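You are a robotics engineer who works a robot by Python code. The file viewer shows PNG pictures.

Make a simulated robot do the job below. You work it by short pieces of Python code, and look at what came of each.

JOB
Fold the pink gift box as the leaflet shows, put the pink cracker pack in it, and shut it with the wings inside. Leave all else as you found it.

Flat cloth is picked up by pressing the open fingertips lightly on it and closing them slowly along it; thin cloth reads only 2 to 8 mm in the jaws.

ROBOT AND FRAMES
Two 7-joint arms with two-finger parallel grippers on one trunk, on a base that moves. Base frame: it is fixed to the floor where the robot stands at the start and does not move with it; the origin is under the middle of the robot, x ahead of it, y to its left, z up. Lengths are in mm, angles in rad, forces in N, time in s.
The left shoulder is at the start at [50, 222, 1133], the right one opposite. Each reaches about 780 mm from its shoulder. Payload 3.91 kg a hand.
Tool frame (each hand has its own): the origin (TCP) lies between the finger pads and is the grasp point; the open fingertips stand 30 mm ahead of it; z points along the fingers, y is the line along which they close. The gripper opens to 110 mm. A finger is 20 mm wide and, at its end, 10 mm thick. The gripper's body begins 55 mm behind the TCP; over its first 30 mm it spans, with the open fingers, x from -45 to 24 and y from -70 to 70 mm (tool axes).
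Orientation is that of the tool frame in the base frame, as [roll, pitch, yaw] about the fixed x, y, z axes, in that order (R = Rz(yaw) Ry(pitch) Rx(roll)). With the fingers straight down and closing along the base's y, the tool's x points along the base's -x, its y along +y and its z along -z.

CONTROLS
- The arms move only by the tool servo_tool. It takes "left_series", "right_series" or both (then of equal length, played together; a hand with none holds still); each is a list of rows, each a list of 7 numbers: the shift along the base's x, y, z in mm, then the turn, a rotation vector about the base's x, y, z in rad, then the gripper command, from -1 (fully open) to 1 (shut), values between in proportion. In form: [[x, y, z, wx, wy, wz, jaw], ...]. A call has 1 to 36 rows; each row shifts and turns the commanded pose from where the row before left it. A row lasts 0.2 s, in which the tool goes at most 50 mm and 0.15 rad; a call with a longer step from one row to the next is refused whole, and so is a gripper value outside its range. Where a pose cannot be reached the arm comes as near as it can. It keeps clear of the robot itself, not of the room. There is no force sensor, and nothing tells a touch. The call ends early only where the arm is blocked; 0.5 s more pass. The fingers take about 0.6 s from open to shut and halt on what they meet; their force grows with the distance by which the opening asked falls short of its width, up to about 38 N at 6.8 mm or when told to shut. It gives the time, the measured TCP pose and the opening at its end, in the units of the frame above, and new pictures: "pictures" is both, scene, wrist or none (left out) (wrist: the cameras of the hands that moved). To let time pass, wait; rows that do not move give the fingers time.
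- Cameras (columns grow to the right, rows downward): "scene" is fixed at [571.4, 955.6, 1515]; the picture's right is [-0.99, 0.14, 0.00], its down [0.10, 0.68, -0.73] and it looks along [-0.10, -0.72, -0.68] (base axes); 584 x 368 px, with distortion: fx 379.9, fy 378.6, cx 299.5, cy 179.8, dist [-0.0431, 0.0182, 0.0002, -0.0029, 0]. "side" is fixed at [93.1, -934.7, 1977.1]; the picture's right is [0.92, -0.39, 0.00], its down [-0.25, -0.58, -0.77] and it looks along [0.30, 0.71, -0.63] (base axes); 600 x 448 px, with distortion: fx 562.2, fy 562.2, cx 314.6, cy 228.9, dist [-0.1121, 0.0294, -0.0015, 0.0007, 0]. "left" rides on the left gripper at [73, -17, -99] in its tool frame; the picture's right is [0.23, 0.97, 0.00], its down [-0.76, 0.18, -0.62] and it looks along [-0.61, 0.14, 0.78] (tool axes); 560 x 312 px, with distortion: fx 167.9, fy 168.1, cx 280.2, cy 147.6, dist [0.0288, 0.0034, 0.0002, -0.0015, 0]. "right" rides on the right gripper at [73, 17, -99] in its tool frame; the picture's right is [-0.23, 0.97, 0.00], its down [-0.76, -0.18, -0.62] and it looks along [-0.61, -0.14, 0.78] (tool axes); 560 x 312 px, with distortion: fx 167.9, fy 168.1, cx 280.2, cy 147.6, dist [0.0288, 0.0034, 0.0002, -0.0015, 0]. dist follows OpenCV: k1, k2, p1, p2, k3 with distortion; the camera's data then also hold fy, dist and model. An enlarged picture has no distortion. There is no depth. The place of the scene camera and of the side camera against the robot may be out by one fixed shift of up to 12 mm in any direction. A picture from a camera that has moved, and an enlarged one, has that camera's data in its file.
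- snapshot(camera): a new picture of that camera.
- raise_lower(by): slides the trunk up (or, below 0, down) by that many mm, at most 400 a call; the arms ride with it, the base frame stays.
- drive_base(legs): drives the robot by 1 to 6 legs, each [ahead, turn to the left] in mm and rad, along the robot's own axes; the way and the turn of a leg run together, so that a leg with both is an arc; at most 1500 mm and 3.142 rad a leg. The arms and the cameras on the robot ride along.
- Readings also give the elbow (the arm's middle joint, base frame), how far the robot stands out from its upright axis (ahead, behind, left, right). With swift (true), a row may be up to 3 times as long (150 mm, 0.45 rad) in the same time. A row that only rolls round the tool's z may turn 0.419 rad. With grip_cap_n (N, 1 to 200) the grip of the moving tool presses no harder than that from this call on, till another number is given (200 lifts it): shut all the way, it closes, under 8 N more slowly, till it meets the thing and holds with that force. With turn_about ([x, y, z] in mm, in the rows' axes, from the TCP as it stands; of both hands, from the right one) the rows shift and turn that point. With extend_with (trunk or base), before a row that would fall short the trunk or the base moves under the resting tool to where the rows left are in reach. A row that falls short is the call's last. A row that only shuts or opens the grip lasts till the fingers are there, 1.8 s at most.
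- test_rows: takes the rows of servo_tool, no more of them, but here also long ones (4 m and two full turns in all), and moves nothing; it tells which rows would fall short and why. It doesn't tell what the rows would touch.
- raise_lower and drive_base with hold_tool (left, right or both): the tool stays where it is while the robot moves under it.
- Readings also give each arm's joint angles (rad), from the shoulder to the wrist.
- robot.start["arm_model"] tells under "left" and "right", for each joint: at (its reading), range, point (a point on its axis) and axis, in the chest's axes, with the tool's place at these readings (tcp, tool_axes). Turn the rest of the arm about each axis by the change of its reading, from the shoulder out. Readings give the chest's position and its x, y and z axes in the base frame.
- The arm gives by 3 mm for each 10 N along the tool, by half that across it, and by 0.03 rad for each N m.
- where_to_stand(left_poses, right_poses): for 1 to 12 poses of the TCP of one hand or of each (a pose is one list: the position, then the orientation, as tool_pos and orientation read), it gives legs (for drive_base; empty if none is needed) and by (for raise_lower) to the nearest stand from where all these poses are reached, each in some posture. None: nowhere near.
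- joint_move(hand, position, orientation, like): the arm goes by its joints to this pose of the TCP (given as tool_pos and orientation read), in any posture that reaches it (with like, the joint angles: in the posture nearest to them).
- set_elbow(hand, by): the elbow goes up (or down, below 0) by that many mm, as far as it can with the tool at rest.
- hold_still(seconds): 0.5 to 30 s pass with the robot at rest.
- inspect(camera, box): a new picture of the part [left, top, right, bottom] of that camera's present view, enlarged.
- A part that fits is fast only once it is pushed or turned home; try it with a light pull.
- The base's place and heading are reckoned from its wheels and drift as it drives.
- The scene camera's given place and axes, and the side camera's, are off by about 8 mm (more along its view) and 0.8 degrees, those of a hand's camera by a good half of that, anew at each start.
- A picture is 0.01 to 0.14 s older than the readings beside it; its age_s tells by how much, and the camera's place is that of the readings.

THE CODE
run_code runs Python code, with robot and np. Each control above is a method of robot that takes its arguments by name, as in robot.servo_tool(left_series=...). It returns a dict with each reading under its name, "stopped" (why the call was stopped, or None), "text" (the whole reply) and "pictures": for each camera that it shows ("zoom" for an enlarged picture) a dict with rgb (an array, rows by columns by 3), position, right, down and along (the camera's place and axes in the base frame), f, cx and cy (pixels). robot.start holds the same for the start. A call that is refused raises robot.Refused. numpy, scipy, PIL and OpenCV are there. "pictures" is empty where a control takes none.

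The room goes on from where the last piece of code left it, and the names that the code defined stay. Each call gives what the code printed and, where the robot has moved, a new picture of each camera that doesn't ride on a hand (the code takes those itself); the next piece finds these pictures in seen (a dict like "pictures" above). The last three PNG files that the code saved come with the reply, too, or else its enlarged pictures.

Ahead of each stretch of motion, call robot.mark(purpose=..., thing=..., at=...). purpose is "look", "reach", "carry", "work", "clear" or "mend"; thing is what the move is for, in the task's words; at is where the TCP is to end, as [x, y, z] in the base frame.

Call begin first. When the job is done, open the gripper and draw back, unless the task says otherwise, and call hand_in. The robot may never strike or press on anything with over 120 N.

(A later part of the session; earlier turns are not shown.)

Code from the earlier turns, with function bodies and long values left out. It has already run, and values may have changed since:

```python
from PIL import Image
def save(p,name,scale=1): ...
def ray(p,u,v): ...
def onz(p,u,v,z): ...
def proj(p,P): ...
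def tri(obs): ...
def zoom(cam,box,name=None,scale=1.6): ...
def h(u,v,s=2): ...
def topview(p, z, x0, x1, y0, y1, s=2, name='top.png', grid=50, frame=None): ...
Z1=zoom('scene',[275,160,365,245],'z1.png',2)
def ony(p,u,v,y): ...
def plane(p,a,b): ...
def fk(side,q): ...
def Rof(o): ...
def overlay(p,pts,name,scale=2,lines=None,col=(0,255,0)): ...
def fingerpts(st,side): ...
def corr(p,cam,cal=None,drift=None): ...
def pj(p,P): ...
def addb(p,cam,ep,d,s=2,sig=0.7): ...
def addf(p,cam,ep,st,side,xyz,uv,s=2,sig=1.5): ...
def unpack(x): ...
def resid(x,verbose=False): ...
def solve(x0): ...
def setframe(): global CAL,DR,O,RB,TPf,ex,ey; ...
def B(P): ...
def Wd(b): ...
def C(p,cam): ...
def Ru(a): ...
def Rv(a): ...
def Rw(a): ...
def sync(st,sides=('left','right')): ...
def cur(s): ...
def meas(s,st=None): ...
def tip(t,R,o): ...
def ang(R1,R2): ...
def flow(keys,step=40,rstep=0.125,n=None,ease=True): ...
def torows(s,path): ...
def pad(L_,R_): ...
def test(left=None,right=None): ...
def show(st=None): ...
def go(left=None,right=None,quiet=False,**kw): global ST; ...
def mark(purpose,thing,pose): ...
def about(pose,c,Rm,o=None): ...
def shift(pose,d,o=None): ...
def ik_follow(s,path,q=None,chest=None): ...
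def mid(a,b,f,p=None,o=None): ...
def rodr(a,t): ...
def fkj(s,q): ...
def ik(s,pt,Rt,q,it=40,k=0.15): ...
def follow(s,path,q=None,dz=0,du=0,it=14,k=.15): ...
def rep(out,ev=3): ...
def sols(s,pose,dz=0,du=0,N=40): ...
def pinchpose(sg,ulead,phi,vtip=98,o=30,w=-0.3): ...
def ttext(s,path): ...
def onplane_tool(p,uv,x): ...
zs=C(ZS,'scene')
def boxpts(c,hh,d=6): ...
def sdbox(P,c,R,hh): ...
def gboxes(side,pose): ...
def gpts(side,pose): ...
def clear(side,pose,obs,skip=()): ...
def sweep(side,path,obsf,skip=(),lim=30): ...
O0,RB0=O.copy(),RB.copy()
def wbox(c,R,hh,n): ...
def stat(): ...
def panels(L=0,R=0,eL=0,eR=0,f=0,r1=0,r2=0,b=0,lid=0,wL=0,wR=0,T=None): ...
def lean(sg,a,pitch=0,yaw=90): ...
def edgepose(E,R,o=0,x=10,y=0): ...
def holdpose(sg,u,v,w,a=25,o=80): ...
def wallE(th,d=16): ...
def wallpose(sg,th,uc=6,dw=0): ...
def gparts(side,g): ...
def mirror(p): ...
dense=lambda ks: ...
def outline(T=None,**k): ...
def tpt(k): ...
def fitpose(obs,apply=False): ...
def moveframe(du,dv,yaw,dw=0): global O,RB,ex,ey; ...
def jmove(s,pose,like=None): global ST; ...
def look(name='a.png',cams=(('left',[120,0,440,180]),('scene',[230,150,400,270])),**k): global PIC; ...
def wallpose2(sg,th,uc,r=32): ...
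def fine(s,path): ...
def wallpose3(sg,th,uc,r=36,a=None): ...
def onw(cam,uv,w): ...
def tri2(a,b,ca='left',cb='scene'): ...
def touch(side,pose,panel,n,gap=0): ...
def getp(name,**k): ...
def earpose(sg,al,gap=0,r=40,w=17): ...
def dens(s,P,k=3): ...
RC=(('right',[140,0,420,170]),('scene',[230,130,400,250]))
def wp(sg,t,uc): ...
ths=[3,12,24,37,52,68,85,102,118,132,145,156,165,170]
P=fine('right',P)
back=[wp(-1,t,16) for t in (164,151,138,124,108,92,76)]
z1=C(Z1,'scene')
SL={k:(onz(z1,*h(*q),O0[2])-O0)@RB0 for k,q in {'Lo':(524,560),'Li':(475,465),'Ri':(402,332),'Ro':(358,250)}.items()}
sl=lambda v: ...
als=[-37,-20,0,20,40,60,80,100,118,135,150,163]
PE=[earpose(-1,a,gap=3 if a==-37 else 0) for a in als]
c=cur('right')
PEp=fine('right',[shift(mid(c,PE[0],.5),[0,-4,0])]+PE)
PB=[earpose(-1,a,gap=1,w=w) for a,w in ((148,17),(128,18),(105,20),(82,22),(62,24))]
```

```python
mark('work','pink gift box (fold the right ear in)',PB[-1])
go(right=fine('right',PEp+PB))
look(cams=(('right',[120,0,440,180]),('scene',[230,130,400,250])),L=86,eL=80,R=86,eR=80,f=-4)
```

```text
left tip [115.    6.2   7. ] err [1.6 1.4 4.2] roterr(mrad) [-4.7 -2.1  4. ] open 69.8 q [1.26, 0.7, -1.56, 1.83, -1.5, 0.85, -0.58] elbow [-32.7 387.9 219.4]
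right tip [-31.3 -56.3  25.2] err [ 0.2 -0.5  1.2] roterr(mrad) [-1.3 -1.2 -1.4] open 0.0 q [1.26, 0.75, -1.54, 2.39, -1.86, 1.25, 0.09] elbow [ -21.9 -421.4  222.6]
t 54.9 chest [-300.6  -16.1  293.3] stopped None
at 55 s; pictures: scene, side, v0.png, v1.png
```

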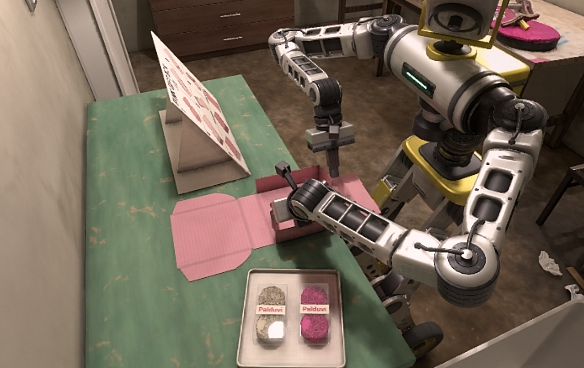

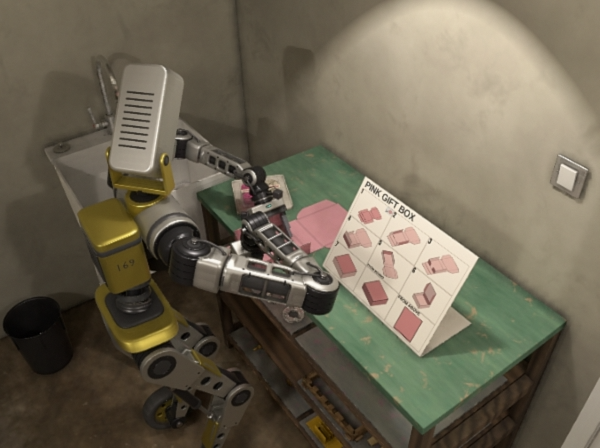

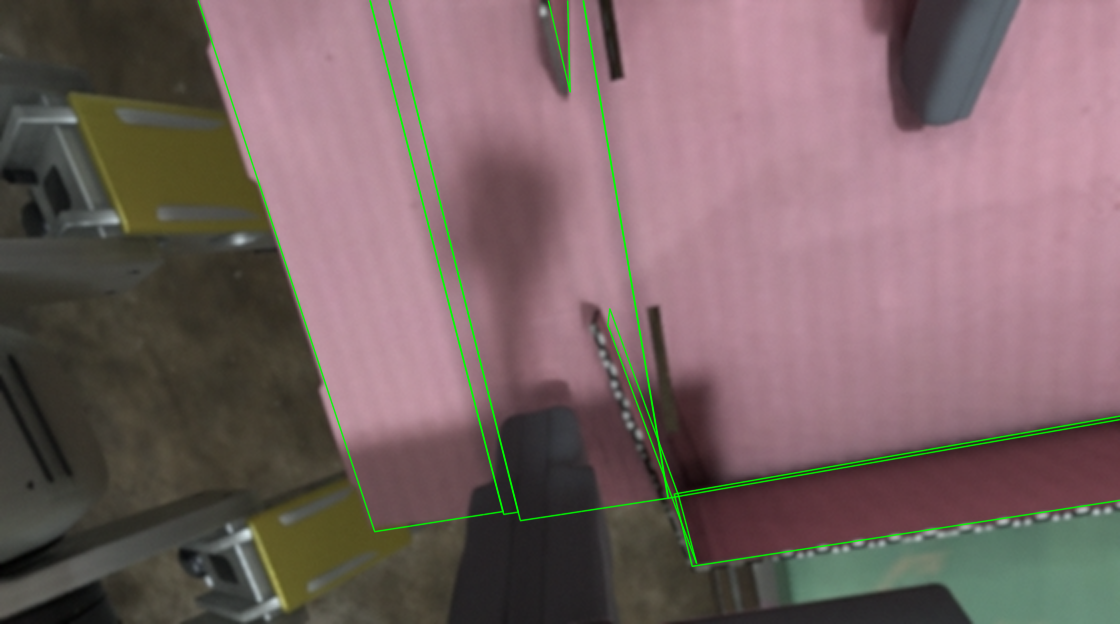

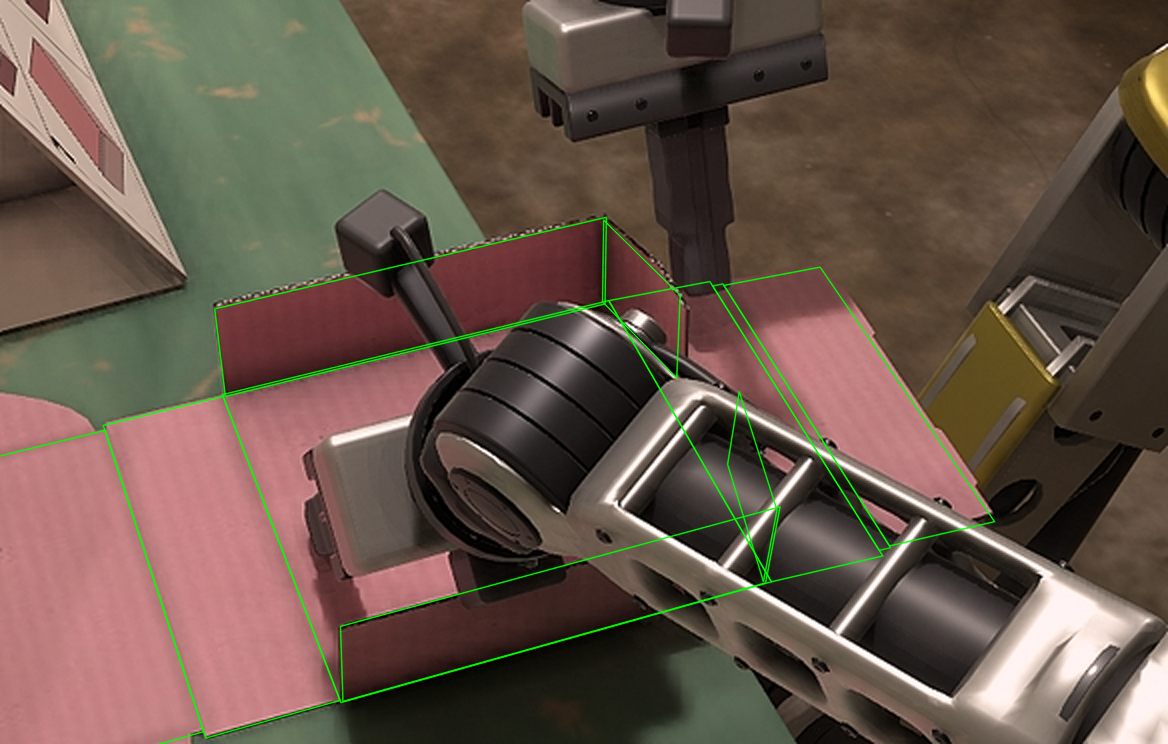

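```python
STATE=dict(L=86,eL=80,R=85,eR=77)
def frontpanel(f):
    Rm=Rv(f); c=np.array([-2,0,-.75]); return (c+Rm@[-50.5,0,0],Rm,np.array([50.5,84,.75]),'front')
def frontpose(f,a,p,v,r,gap=0):
    Rm=Rv(f); n=Rm@[0,0,-1.]; P=tip(np.array([-2,v,-.75])+Rm@[-r,0,0]+20*n,lean(-1,a,p),0)
    for i in range(3): P=touch('right',P,frontpanel(f),n,gap)
    return P
KA=[(-4,45,-4,-78,34,3.5),(6,45,-4,-78,34,0),(18,45,-4,-78,34,0),(32,45,-4,-77,32,0),(46,45,-3,-76,30,0),(59,43,-2,-73,28,0),(70,39,0,-68,28,0),(79,33,1,-59,30,0),(85,25,3,-46,34,0),(87,17,6,-33,38,0),(88,9,9,-21,42,0),(88.5,3,12,-12,45,0)]
PA=[frontpose(*k) for k in KA]
for k,p in zip(KA,PA): print(k[0],p[0]+30*p[1][:,2])
c=cur('right'); pre=shift(PA[0],[0,-24,10])
app=flow([c,shift(pre,[0,8,36]),pre],step=22)+[mid(pre,PA[0],.45),mid(pre,PA[0],.85)]
sweep('right',dens('right',app+PA[:1]),stat()+panels(f=-4,**STATE))
sweep('right',PA,lambda i:stat()+panels(f=KA[i][0],**STATE)+gboxes('left',cur('left')))
VF=-8
def Qpose(u,w,p,g,v=VF): return edgepose([u,v,w],lean(-1,0,p),g,x=0,y=g/2+10)
def Ppose(u,w,p,g,v=VF): return edgepose([u,v,w],lean(-1,0,p),g,x=0,y=g/2)
PC=[Qpose(-3,53,16,0),Qpose(0,61,20,4),Qpose(6,66,22,13),Qpose(13,67,22,23),Qpose(20,65,22,32),Qpose(27,61.5,22,33),Ppose(21.5,53,22,33),Ppose(23.5,46.5,22,33),Ppose(24,40,20,32)]
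PD=[Ppose(22.5,35,17,28.5),Ppose(20,31,14,25),Ppose(17,28,11,21.5),Ppose(14,26,8,18),Ppose(11,24,5,14.5),Ppose(8,22.5,2,11),Ppose(5.5,21,0,8)]
for p in PC+PD: print('T',(p[0]+p[1]@[0,-p[2]/2,30])[[0,2]],'P',(p[0]+p[1]@[0,p[2]/2,30])[[0,2]])
sweep('right',PC+PD,stat()+gboxes('left',cur('left')),lim=60)
print(ttext('right',app[1::2]+PA+PC+PD)); rep(follow('right',app+PA+PC+PD),3)
```

```text
-4 [-34.1 -78.  -28.8]
6 [-38.1 -78.  -18.5]
18 [-41.4 -78.  -12. ]
32 [-41.5 -77.   -3.6]
46 [-40.1 -76.    4.1]
59 [-39.6 -73.    9.3]
70 [-36.1 -68.   16.6]
79 [-31.2 -59.   24.1]
85 [-21.  -46.   31.7]
87 [-16.6 -33.   36.5]
88 [-14.3 -21.   40.8]
88.5 [-13.9 -12.   44. ]
right {'table': (11.1, 'r.body', 'table', 29), 'base': (17.9, 'r.finger', 'base', 29), 'wallR': (18.4, 'r.finger', 'wallR', 2), 'earR': (10.7, 'r.finger', 'earR', 0), 'outer': (2.7, 'r.tip', 'outer', 29), 'rim': (8.1, 'r.finger', 'rim', 29), 'inner': (12.3, 'r.finger', 'inner', 29)}
right {'table': (11.1, 'r.body', 'table', 0), 'base': (17.9, 'r.finger', 'base', 0), 'wallR': (18.6, 'r.finger', 'wallR', 7), 'earR': (-0.7, 'r.tip', 'earR', 9), 'outer': (-0.0, 'r.tip', 'outer', 3), 'rim': (0.6, 'r.tip', 'rim', 11), 'inner': (0.0, 'r.finger', 'inner', 8)}
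T [-12.6  50.2] P [-12.6  50.2]
T [-13.2  56.2] P [-9.4 57.6]
T [-15.3  57.4] P [-3.3 62.3]
T [-17.6  54.6] P [ 3.7 63.3]
T [-18.9  49.3] P [10.7 61.3]
T [-12.9  45.4] P [17.7 57.8]
T [-9.1 40.6] P [21.5 53. ]
T [-7.1 34.1] P [23.5 46.5]
T [-6.1 29.1] P [24. 40.]
T [-4.8 26.7] P [22.5 35. ]
T [-4.3 25. ] P [20. 31.]
T [-4.1 23.9] P [17. 28.]
T [-3.8 23.5] P [14. 26.]
T [-3.4 22.7] P [11. 24.]
T [-3.  22.1] P [ 8.  22.5]
T [-2.5 21. ] P [ 5.5 21. ]
right {'table': (25.7, 'r.tip', 'table', 15), 'l': (19.4, 'r.cam', 'l.body', 15)}
every row is in reach
0 [1.23, 0.84, -1.53, 2.41, -1.85, 1.19, 0.03] err 0.0 elbow [ -38.3 -439.7  222.7] margin 0.1
3 [1.05, 1.19, -1.51, 2.41, -1.65, 0.77, -0.46] err 0.0 elbow [-127.  -503.6  231. ] margin 0.11
6 [0.95, 1.22, -1.56, 2.31, -1.59, 0.64, -0.67] err 0.0 elbow [-140.1 -507.   222.6] margin 0.2
9 [0.94, 1.12, -1.58, 2.29, -1.72, 0.63, -0.54] err 0.0 elbow [-120.7 -493.4  205.7] margin 0.22
12 [0.97, 1.15, -1.56, 2.37, -1.73, 0.67, -0.47] err 0.0 elbow [-124.1 -498.1  215.4] margin 0.14
15 [1.06, 1.08, -1.52, 2.45, -1.9, 0.83, -0.22] err 0.0 elbow [-100.8 -486.3  216.4] margin 0.06
18 [1.29, 0.6, -1.52, 2.38, -1.97, 1.4, 0.21] err 0.0 elbow [   5.9 -381.7  223.6] margin 0.13
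21 [1.63, 0.18, -1.73, 2.25, -1.87, 1.56, 0.54] err 0.0 elbow [  51.3 -264.5  306.9] margin 0.26
24 [1.79, 0.12, -1.84, 2.29, -1.87, 1.47, 0.66] err 0.0 elbow [  46.4 -245.8  354.4] margin 0.23
27 [1.79, 0.13, -1.89, 2.25, -1.91, 1.43, 0.63] err 0.0 elbow [  46.8 -248.8  351.8] margin 0.26
30 [1.73, 0.16, -1.89, 2.2, -1.88, 1.39, 0.53] err 0.0 elbow [  49.  -260.3  334.9] margin 0.32
33 [1.69, 0.21, -1.86, 2.12, -1.74, 1.34, 0.38] err 0.0 elbow [  48.9 -274.8  323.8] margin 0.39
36 [1.65, 0.24, -1.83, 2.04, -1.61, 1.32, 0.24] err 0.0 elbow [  48.5 -283.6  312.9] margin 0.47
at 55 s; pictures: scene, side
```

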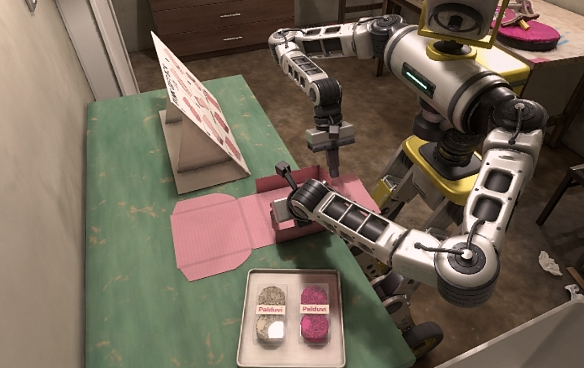

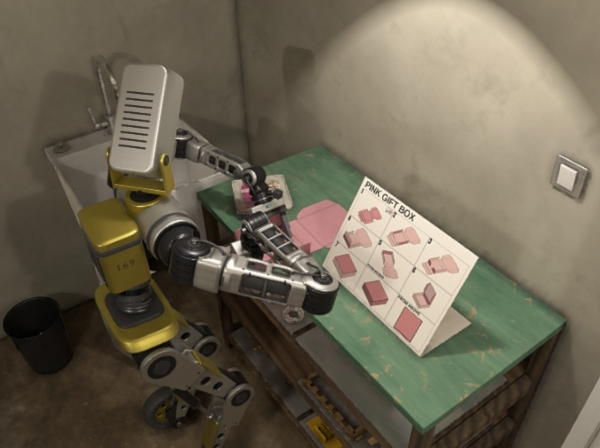

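```python
mark('reach','pink gift box (front wall)',PA[0])
go(right=fine('right',app+PA[:1]),quiet=True)
mark('work','pink gift box (raise the front wall against the ears)',PA[-1])
go(right=fine('right',PA[1:]))
FC=(('right',[140,0,420,170]),('left',[200,0,560,200]),('scene',[270,130,380,240]))
look(cams=FC,L=86,eL=89,R=85,eR=89,f=88)
```

```text
left tip [115.    6.4   7. ] err [1.6 1.6 4.2] roterr(mrad) [-3.7 -1.3  3.4] open 69.9 q [1.26, 0.7, -1.56, 1.82, -1.5, 0.86, -0.59] elbow [-32.7 387.9 219.4]
right tip [-13.5 -13.1  43.8] err [ 0.3 -1.  -0.1] roterr(mrad) [-3.2 -0.9 -3.4] open 0.0 q [1.41, 0.27, -1.59, 2.26, -1.94, 1.66, 0.42] elbow [  44.7 -290.4  249. ]
t 60.5 chest [-300.7  -16.4  293.8] stopped None
at 60 s; pictures: scene, side, v0.png, v1.png, v2.png
```

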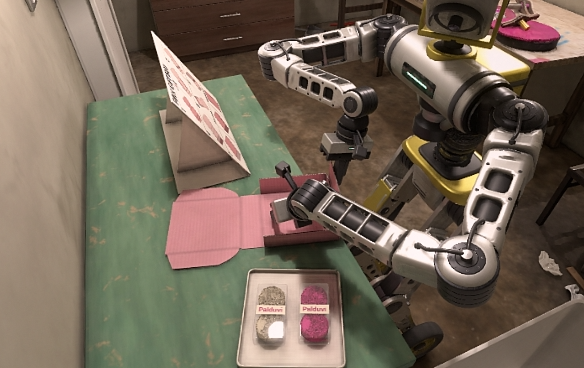

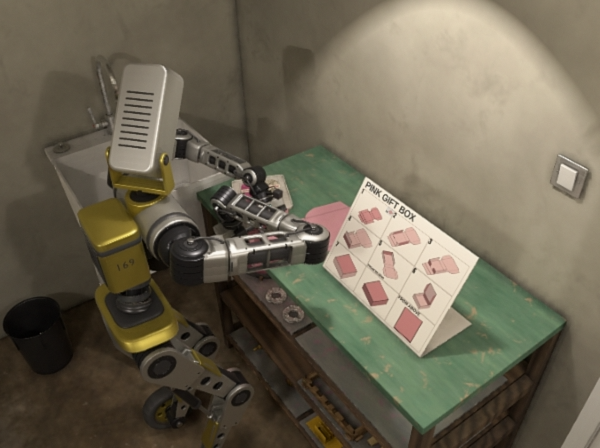

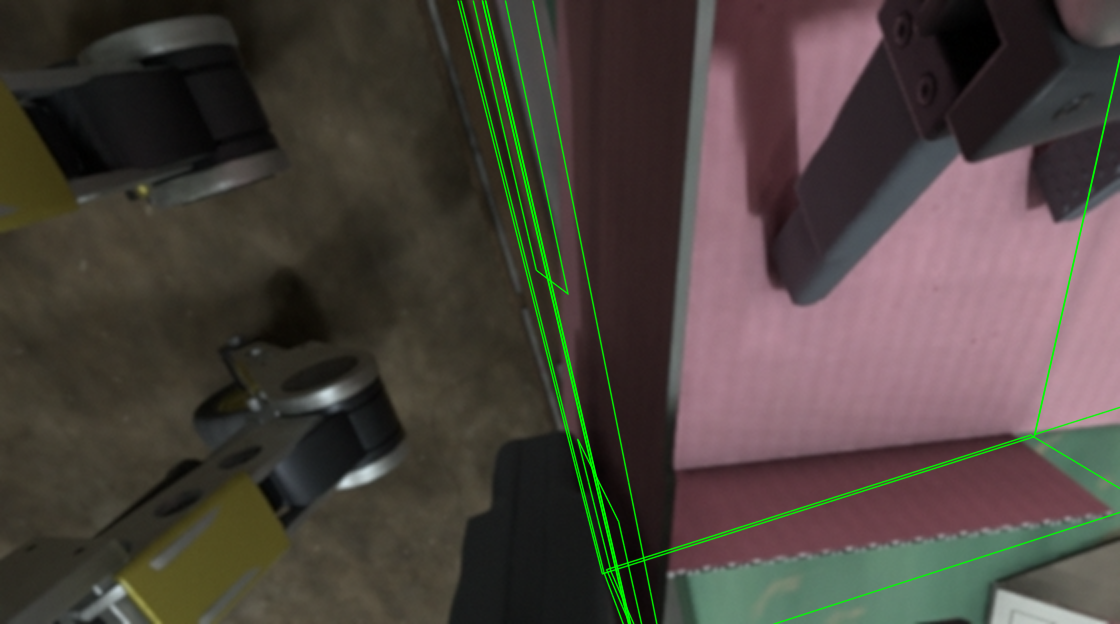

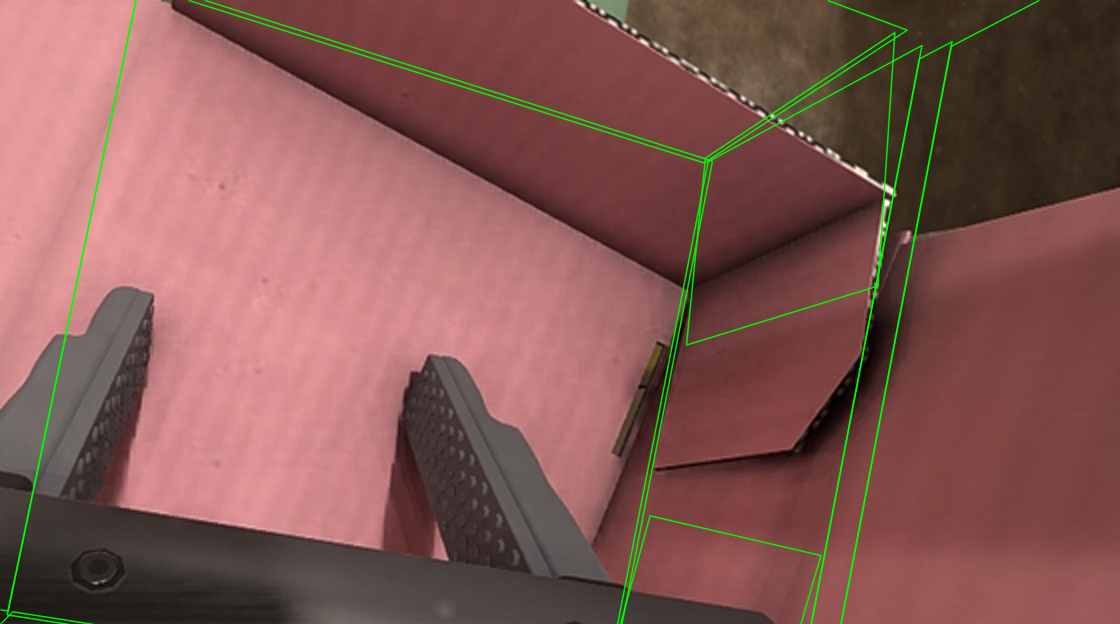

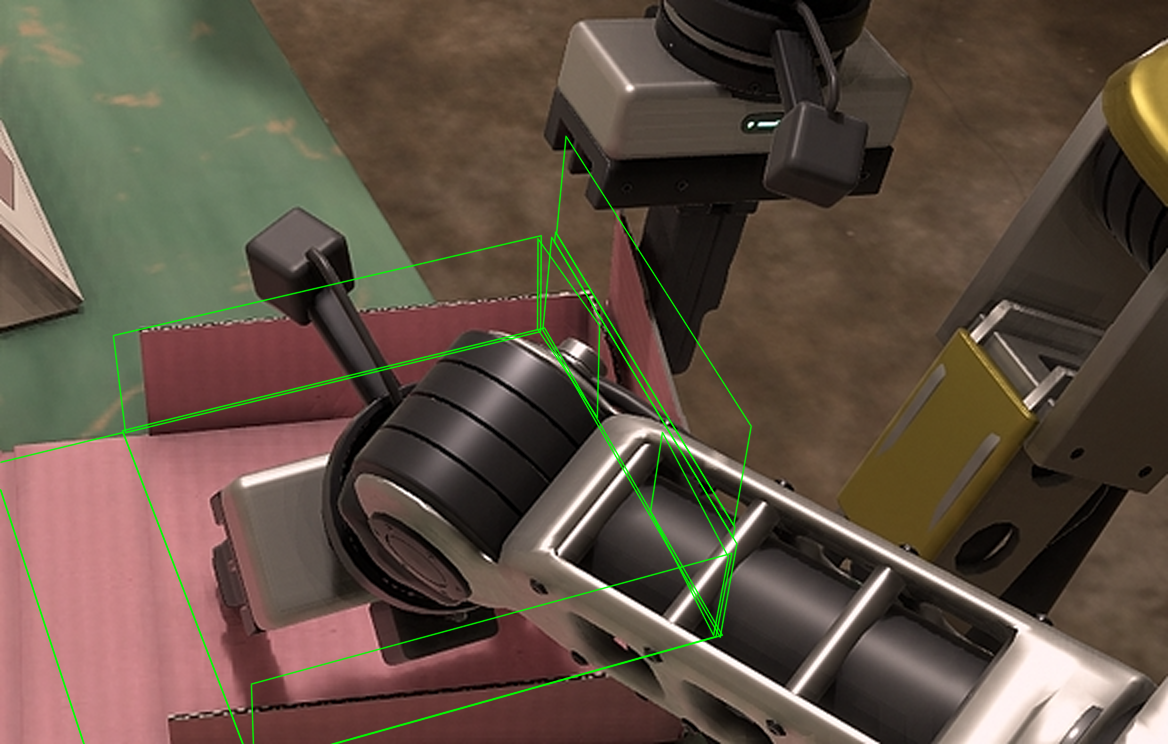

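```python
PS=C(zoom('scene',[150,140,370,300]),'scene'); overlay(PS,None,'a.png',2)
PDs=C(zoom('side',[200,165,380,300]),'side'); overlay(PDs,None,'b.png',2)
PLf=C(zoom('left',[0,0,560,312]),'left'); overlay(PLf,None,'c.png',2);
```

```text
at 60 s; pictures: a.png, b.png, c.png
```

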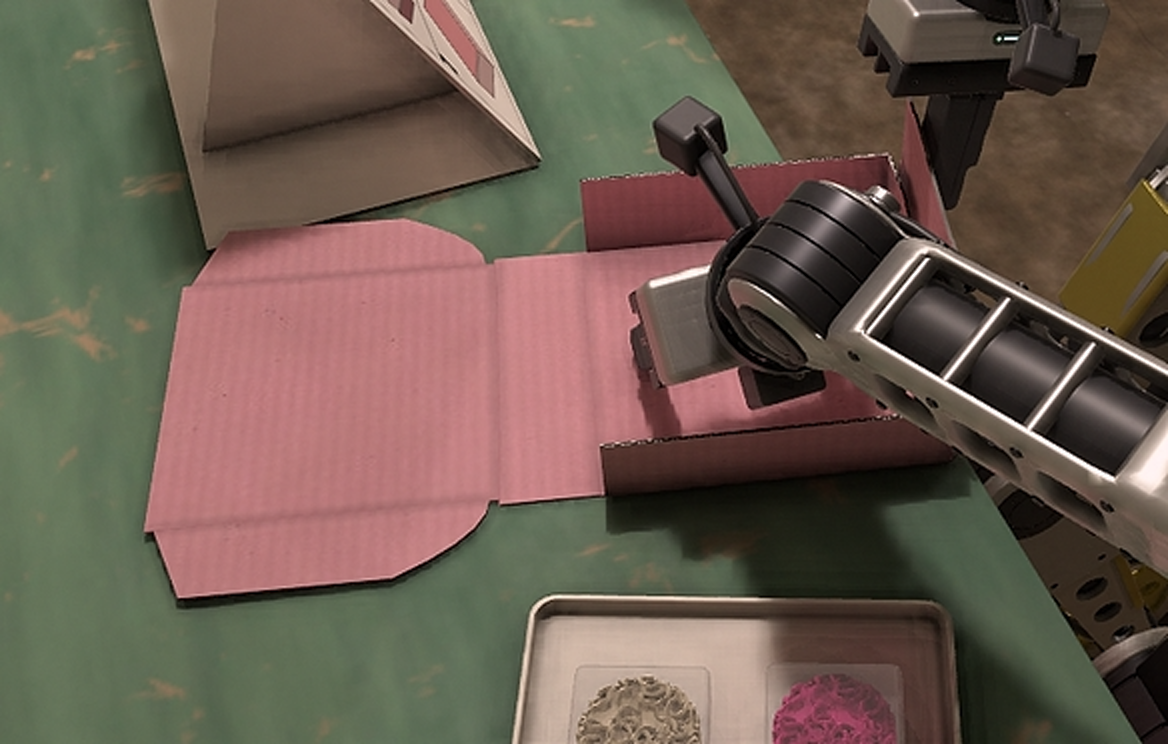

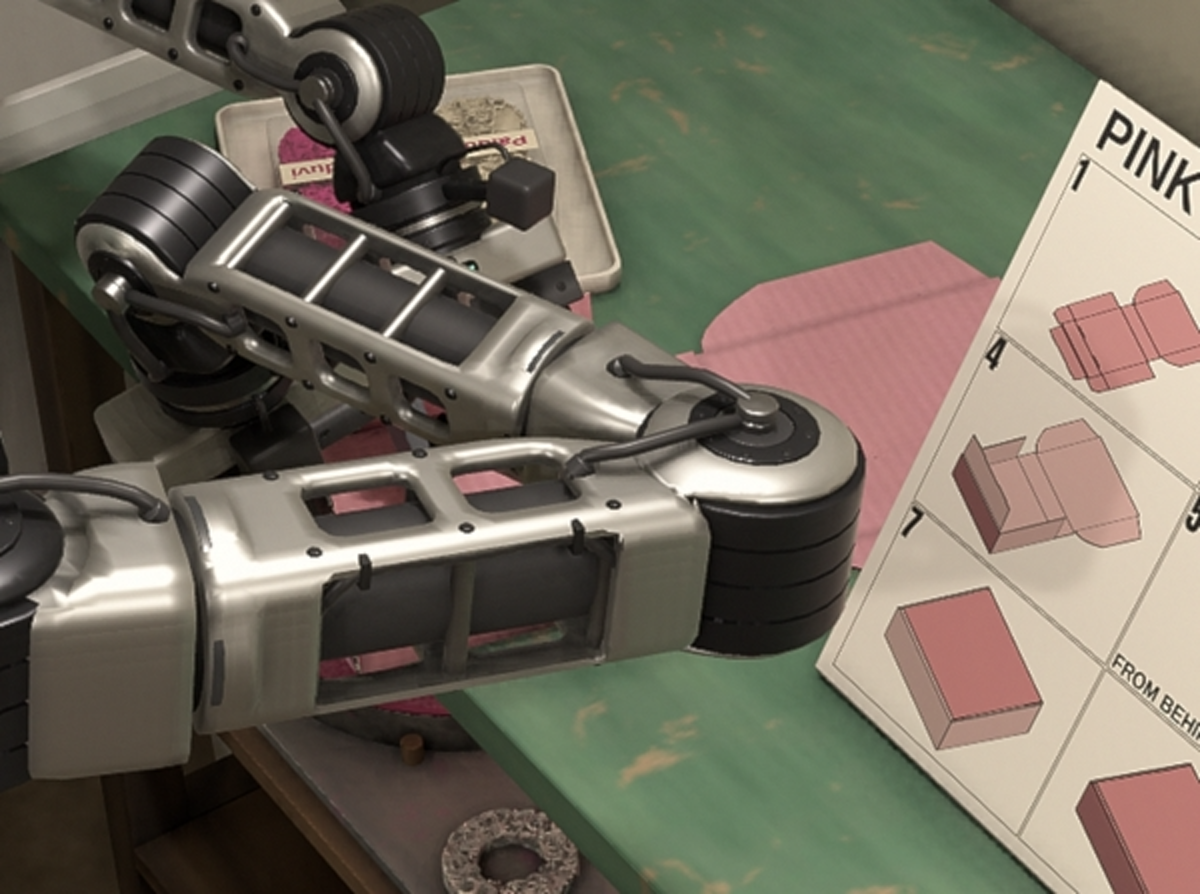

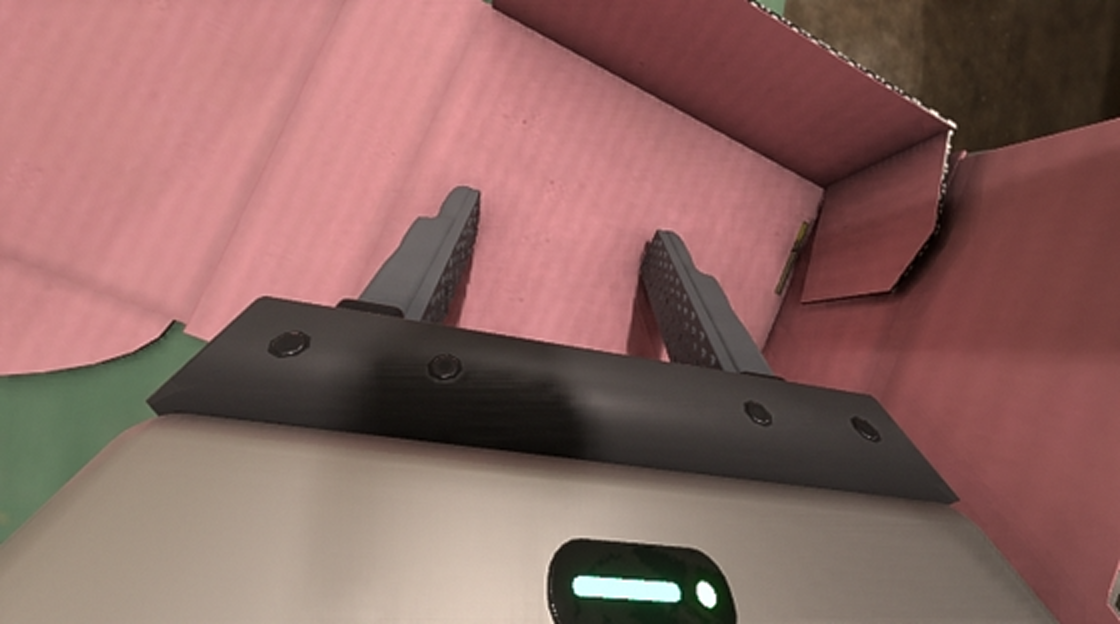

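```python
ob=[(PS,tpt(k),uv) for k,uv in {'backL':(500,503),'backR':(497,259),'Rhinge_rear':(588,252),'H':(607,496)}.items()]+[(PIC['left'],sl(-64),(661,344)),(PIC['left'],sl(-27.6),(617,455))]
fitpose(ob,True)
print('leaf rear corner',(onz(PS,*h(208,248),O0[2])-O0)@RB0,'front',(onz(PS,*h(541,158),O0[2]+4)-O0)@RB0, 'before',(onz(zs,*h(255,205),O0[2])-O0)@RB0,(onz(zs,*h(588,118),O0[2]+4)-O0)@RB0)
print('edge',B(O0+RB0@[-43.5,131,0]),B(O0+RB0@[-38.5,-131,0])); show()
look(cams=FC,L=86,eL=85,R=84,eR=84,f=75,r1=8,r2=5)
```

```text
du,dv,yaw(deg) [12.5, 37.21, -11.82] res 2.2
leaf rear corner [ 285.5 -153.2    0. ] front [  94.  -154.4    4. ] before [ 286.1 -150.5    0. ] [  95.5 -149.1    4. ]
edge [-9.  86.3 -0.4] [  56.8 -167.4   -0.4]
left tip [106.6  -9.2   7. ] err [1.2 1.9 4.2] roterr(mrad) [-3.4 -2.1  3.4] open 69.9 q [1.26, 0.7, -1.56, 1.82, -1.5, 0.86, -0.59] elbow [-116.1  334.   219.4]
right tip [-15.2 -54.6  43.8] err [ 0.5 -0.9 -0.1] roterr(mrad) [-3.  -1.5 -3.4] open 0.0 q [1.41, 0.27, -1.59, 2.26, -1.94, 1.66, 0.42] elbow [  98.7 -314.1  249. ]
t 60.5 chest [-295.6 -116.6  293.8] stopped None
at 60 s; pictures: v0.png, v1.png, v2.png
```

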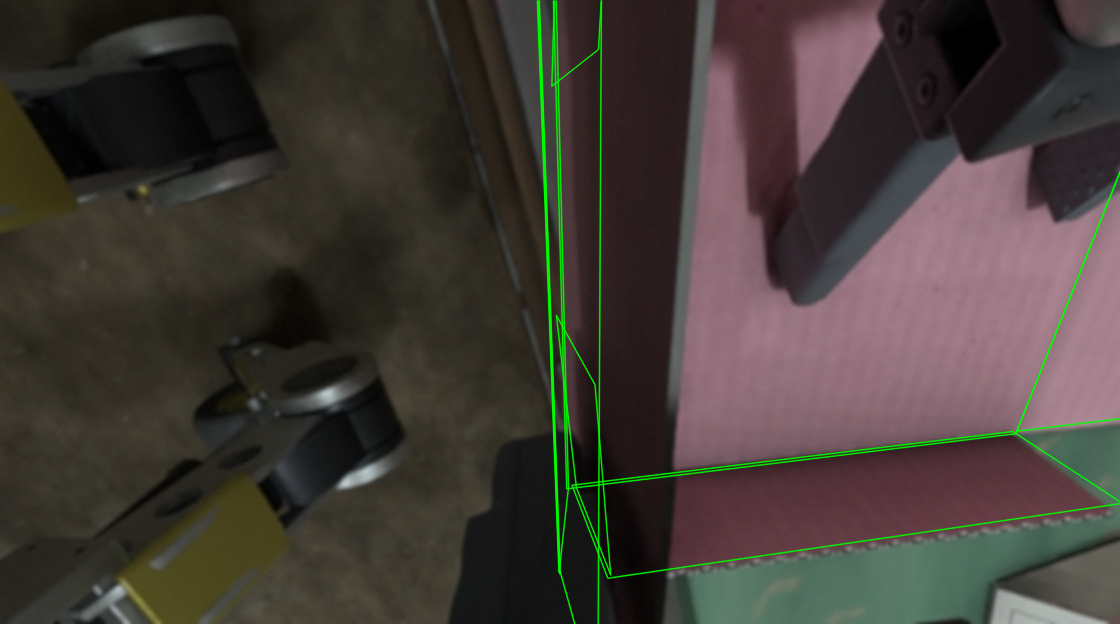

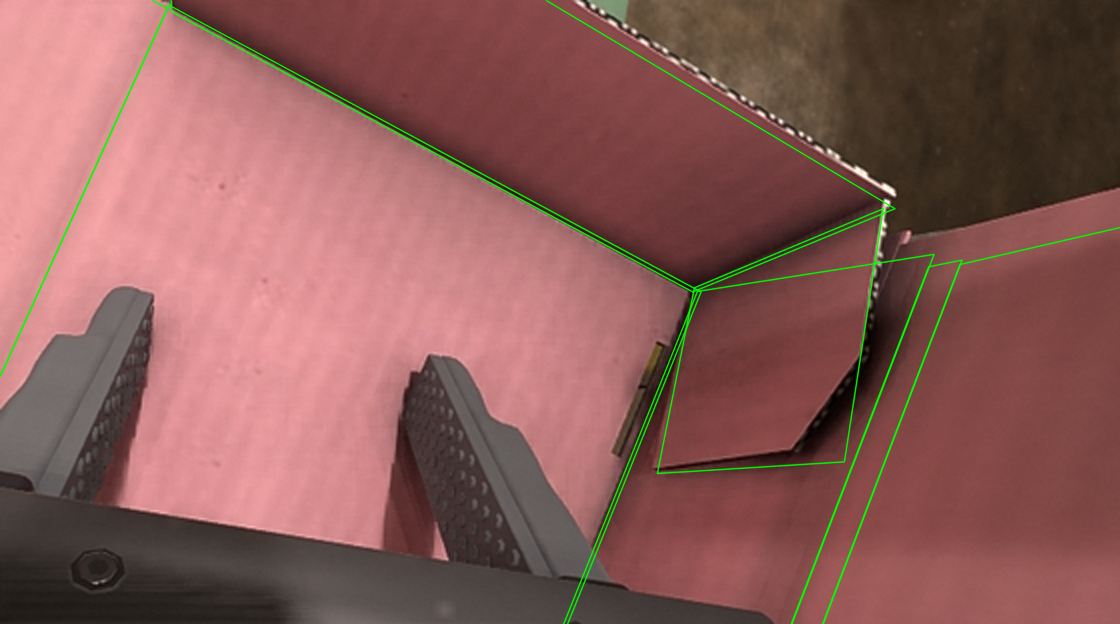

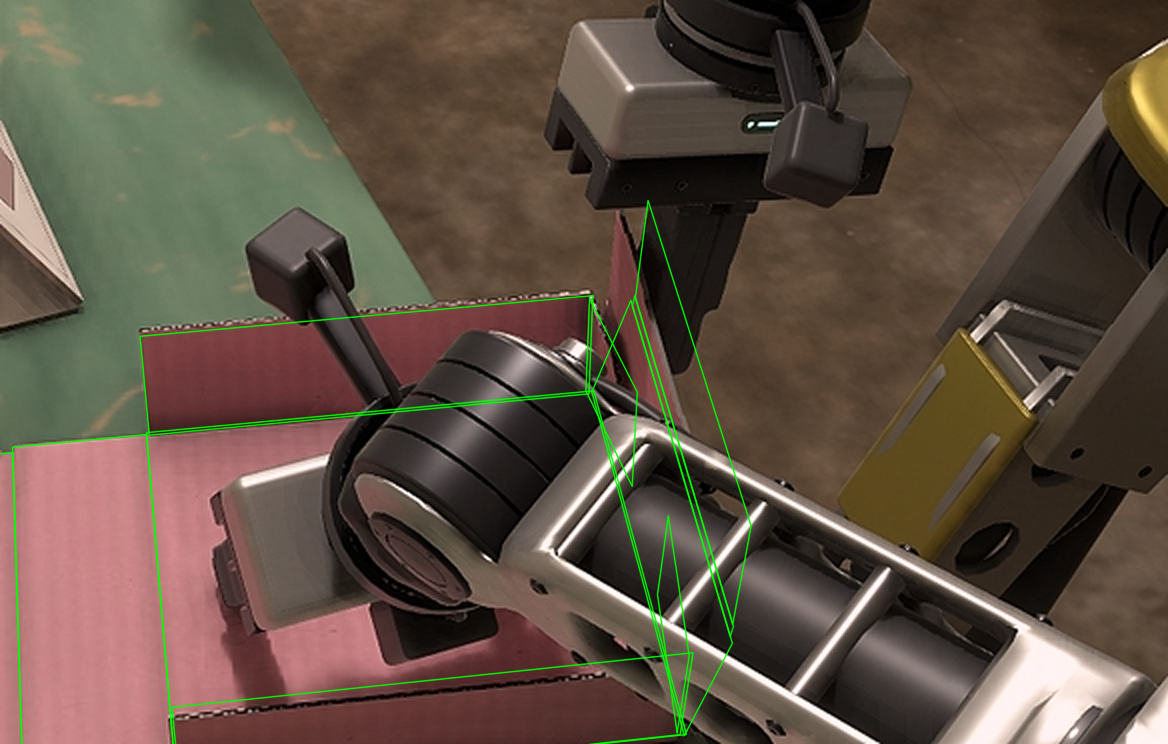

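```python
def onv(p,uv,v):
    o,d=ray(p,*h(*uv)); o=B(o); d=RB.T@d; return o+d*(v-o[1])/d[1]
def onu(p,uv,u):
    o,d=ray(p,*h(*uv)); o=B(o); d=RB.T@d; return o+d*(u-o[0])/d[0]
print('outer top corner',onv(PIC['left'],(905,235),-84),'inner side',onv(PIC['left'],(1120,187),-79),'wall top front',onu(PIC['left'],(893,190),0))
print('inner top edge',onw('right',(672,400),101),onw('right',(705,0),101))
print('ear',onu(PIC['left'],(656,468),-1),onu(PIC['left'],(795,450),-1),onu(PIC['left'],(862,352),-1))
print('left wall',onw('scene',(171,718),47),'right wall',onw('scene',(141,329),47))
c=cur('right'); print('Q',c[0]+c[1]@[0,10,30],c[1])
```

```text
outer top corner [ -4.8 -84.   46.2] inner side [ -3.2 -79.   75.6] wall top front [  0.  -93.5  44.4]
inner top edge [ -6.1 -15.4 101. ] [ -5.6  28.2 101. ]
ear [ -1.  -25.7  10.4] [ -1.  -31.2  44.2] [ -1.  -53.5  49.7]
left wall [169.9  91.6  47. ] right wall [168.7 -90.9  47. ]
Q [ -6.1 -51.6  46. ] [[-0.2  1.   0.2]
 [ 1.   0.2  0.1]
 [ 0.1  0.2 -1. ]]
at 60 s; pictures: none, as the robot has not moved
```

```python
VF=-52
def Qpose(u,w,p,g): return edgepose([u,VF,w],lean(-1,0,p),g,x=0,y=g/2+10)
def Ppose(u,w,p,g): return edgepose([u,VF,w],lean(-1,0,p),g,x=0,y=g/2)
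c=cur('right'); k0=Qpose(-3.5,55,15,0)
PC=[mid(c,k0,.5),k0,Qpose(0,62,19,4),Qpose(6,67,21,13),Qpose(13,68,21,23),Qpose(20,66,21,32),Qpose(27,62.5,21,33),Ppose(21.5,54,21,33),Ppose(23.5,47.5,21,33),Ppose(24,41,20,32)]
PD=[Ppose(22.5,35,17,28.5),Ppose(20,31,14,25),Ppose(17,28,11,21.5),Ppose(14,26,8,18),Ppose(11,24,5,14.5),Ppose(8,22.5,2,11),Ppose(5.5,21,0,8)]
HLp=shift(cur('left'),[0,-1,-3.2])
sweep('right',PC+PD,stat()+gboxes('left',HLp),lim=60)
PCf=fine('right',PC); print(len(PCf),ttext('right',PCf+PD))
mark('work','pink gift box (roll the inner front wall over the ears)',PC[-1])
go(left=[HLp],right=[c]+PCf)
FC=(('right',[140,0,420,170]),('left',[240,0,560,200]),('scene',[240,130,370,250]))
look(cams=FC,L=86,eL=89,R=86,eR=89,f=88,r1=58,r2=52)
```

```text
right {'table': (24.4, 'r.tip', 'table', 16), 'l': (7.4, 'r.cam', 'l.wrist', 16)}
10 every row is in reach
left tip [107.5 -12.4   5.4] err [ 2.1 -0.2  5.7] roterr(mrad) [-10.8  -5.4   0.7] open 69.9 q [1.25, 0.7, -1.56, 1.81, -1.5, 0.85, -0.6] elbow [-114.5  330.6  219.1]
right tip [  7.3 -51.4  38. ] err [-1.7  0.4  2.4] roterr(mrad) [ 4.  -3.5  4.9] open 31.1 q [1.55, 0.17, -1.75, 2.19, -1.97, 1.66, 0.7] elbow [ 101.1 -280.7  286.1]
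t 63.3 chest [-296.9 -117.5  296.2] stopped None
at 65 s; pictures: scene, side, v0.png, v1.png, v2.png
```

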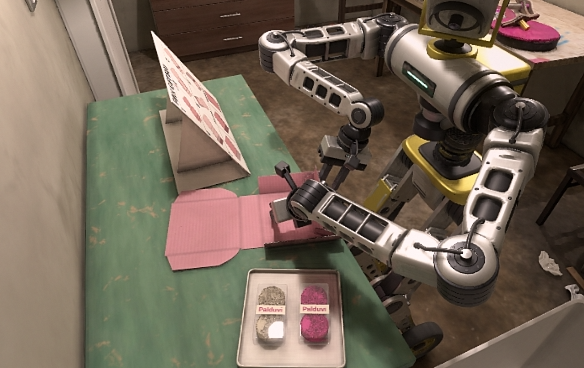

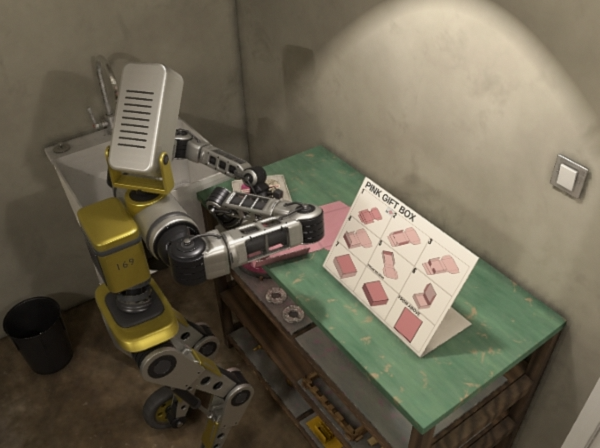

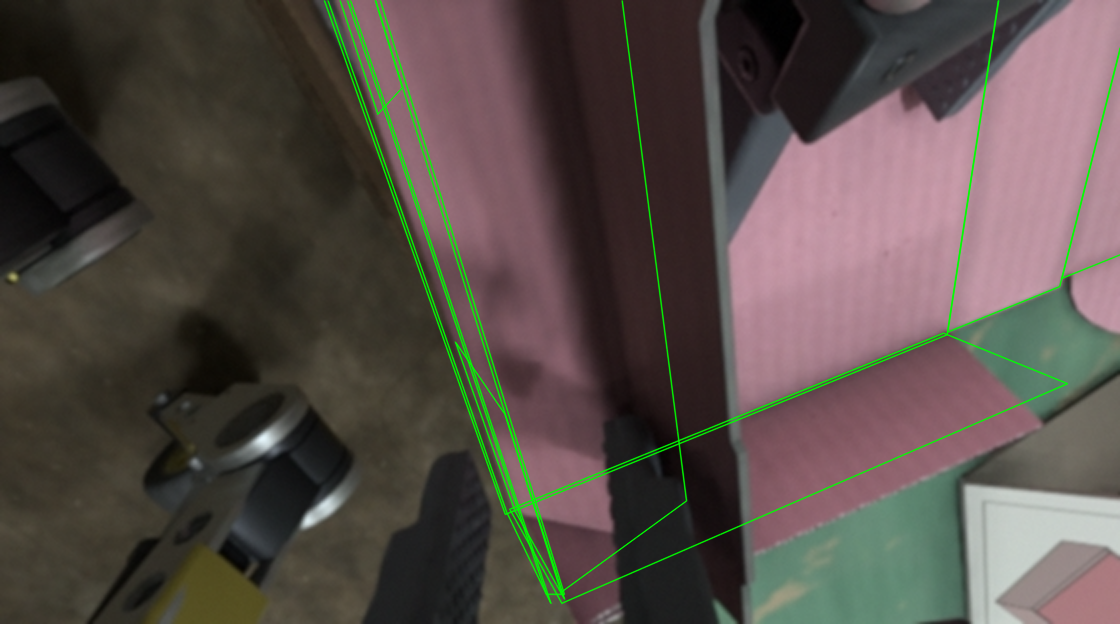

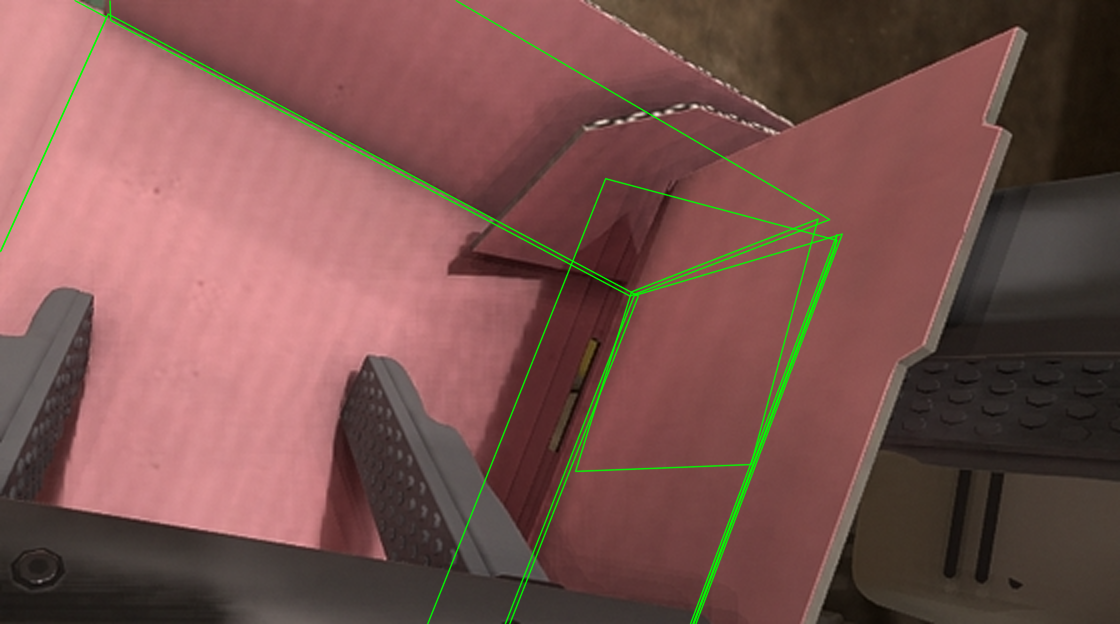

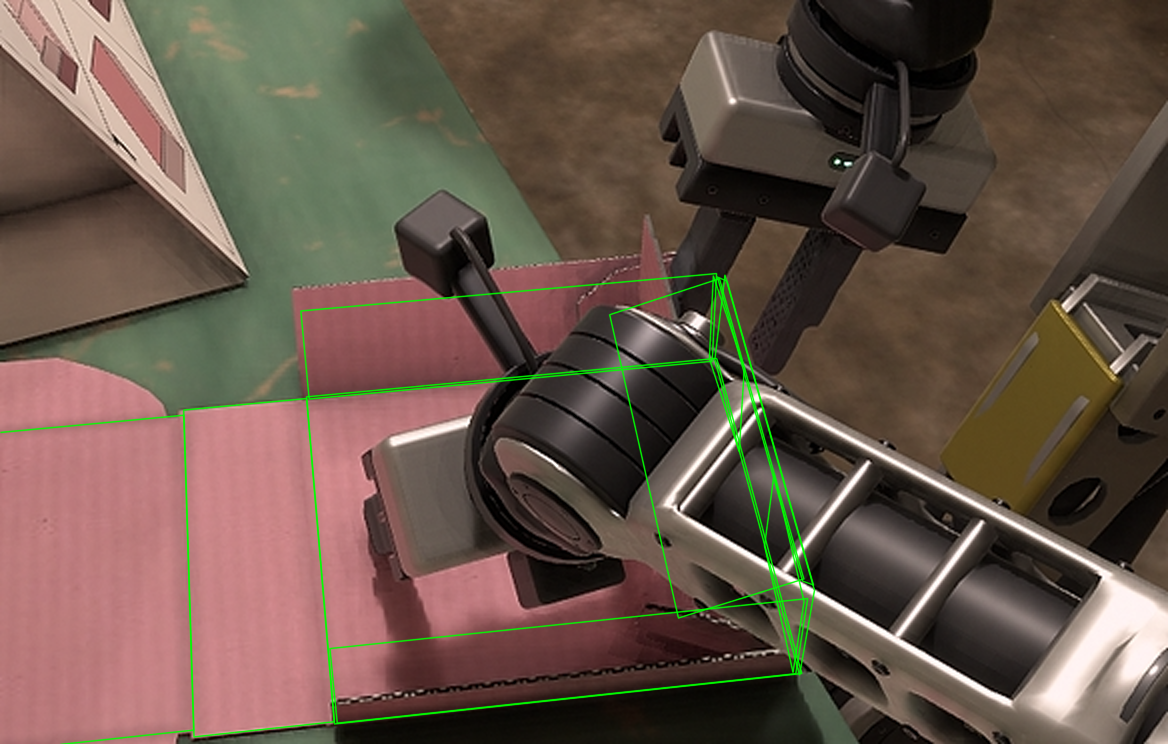

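```python
print('outer top corner',onv(PIC['left'],(672,182),-84),'inner end corner',onv(PIC['left'],(1019,28),-78))
print('tab',onv(PIC['left'],(1003,128),-60),onv(PIC['left'],(928,347),-32))
print('left wall',onu(PIC['scene'],(338,702),169.5),'right wall',onu(PIC['scene'],(293,289),169.5))
for s in('left','right'):
    m=meas(s)
    for c,R,hh,n in gboxes(s,m):
        if n[2:] in('tip','body','cam'): print(n,c)
m=meas('left'); print([m[0]+m[1]@np.array([x,y,z]) for x in(-25,25) for y in(64,) for z in(-55,-105)])
PLf=C(zoom('left',[0,0,560,312]),'left'); overlay(PLf,None,'a.png',2)
PRf=C(zoom('right',[60,0,500,240]),'right'); overlay(PRf,None,'b.png',2)
PDs=C(zoom('side',[215,200,325,290]),'side'); overlay(PDs,None,'c.png',2);
```

```text
outer top corner [ 31.6 -84.   38. ] inner end corner [ 33. -78.  88.]
tab [ 34.9 -60.   91.2] [ 31.4 -32.   89.4]
left wall [ 169.5 -131.9 -267.8] right wall [169.5 145.  269.2]
l.tip [144.7   4.1  15.3]
l.tip [ 66.8 -13.8  15.1]
l.body [91.8 54.5 91.3]
l.cam [120.2  15.2 166.8]
r.tip [-16.3 -51.5  42.6]
r.tip [ 22.3 -51.4  56.8]
r.body [-30.6 -52.  141.2]
r.cam [-23.9  29.9 177.2]
[array([28.7, 43.9, 56. ]), array([21.6, 74.3, 95. ]), array([37.4,  5.9, 87.2]), array([ 30.3,  36.3, 126.3])]
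at 66 s; pictures: a.png, b.png, c.png
```

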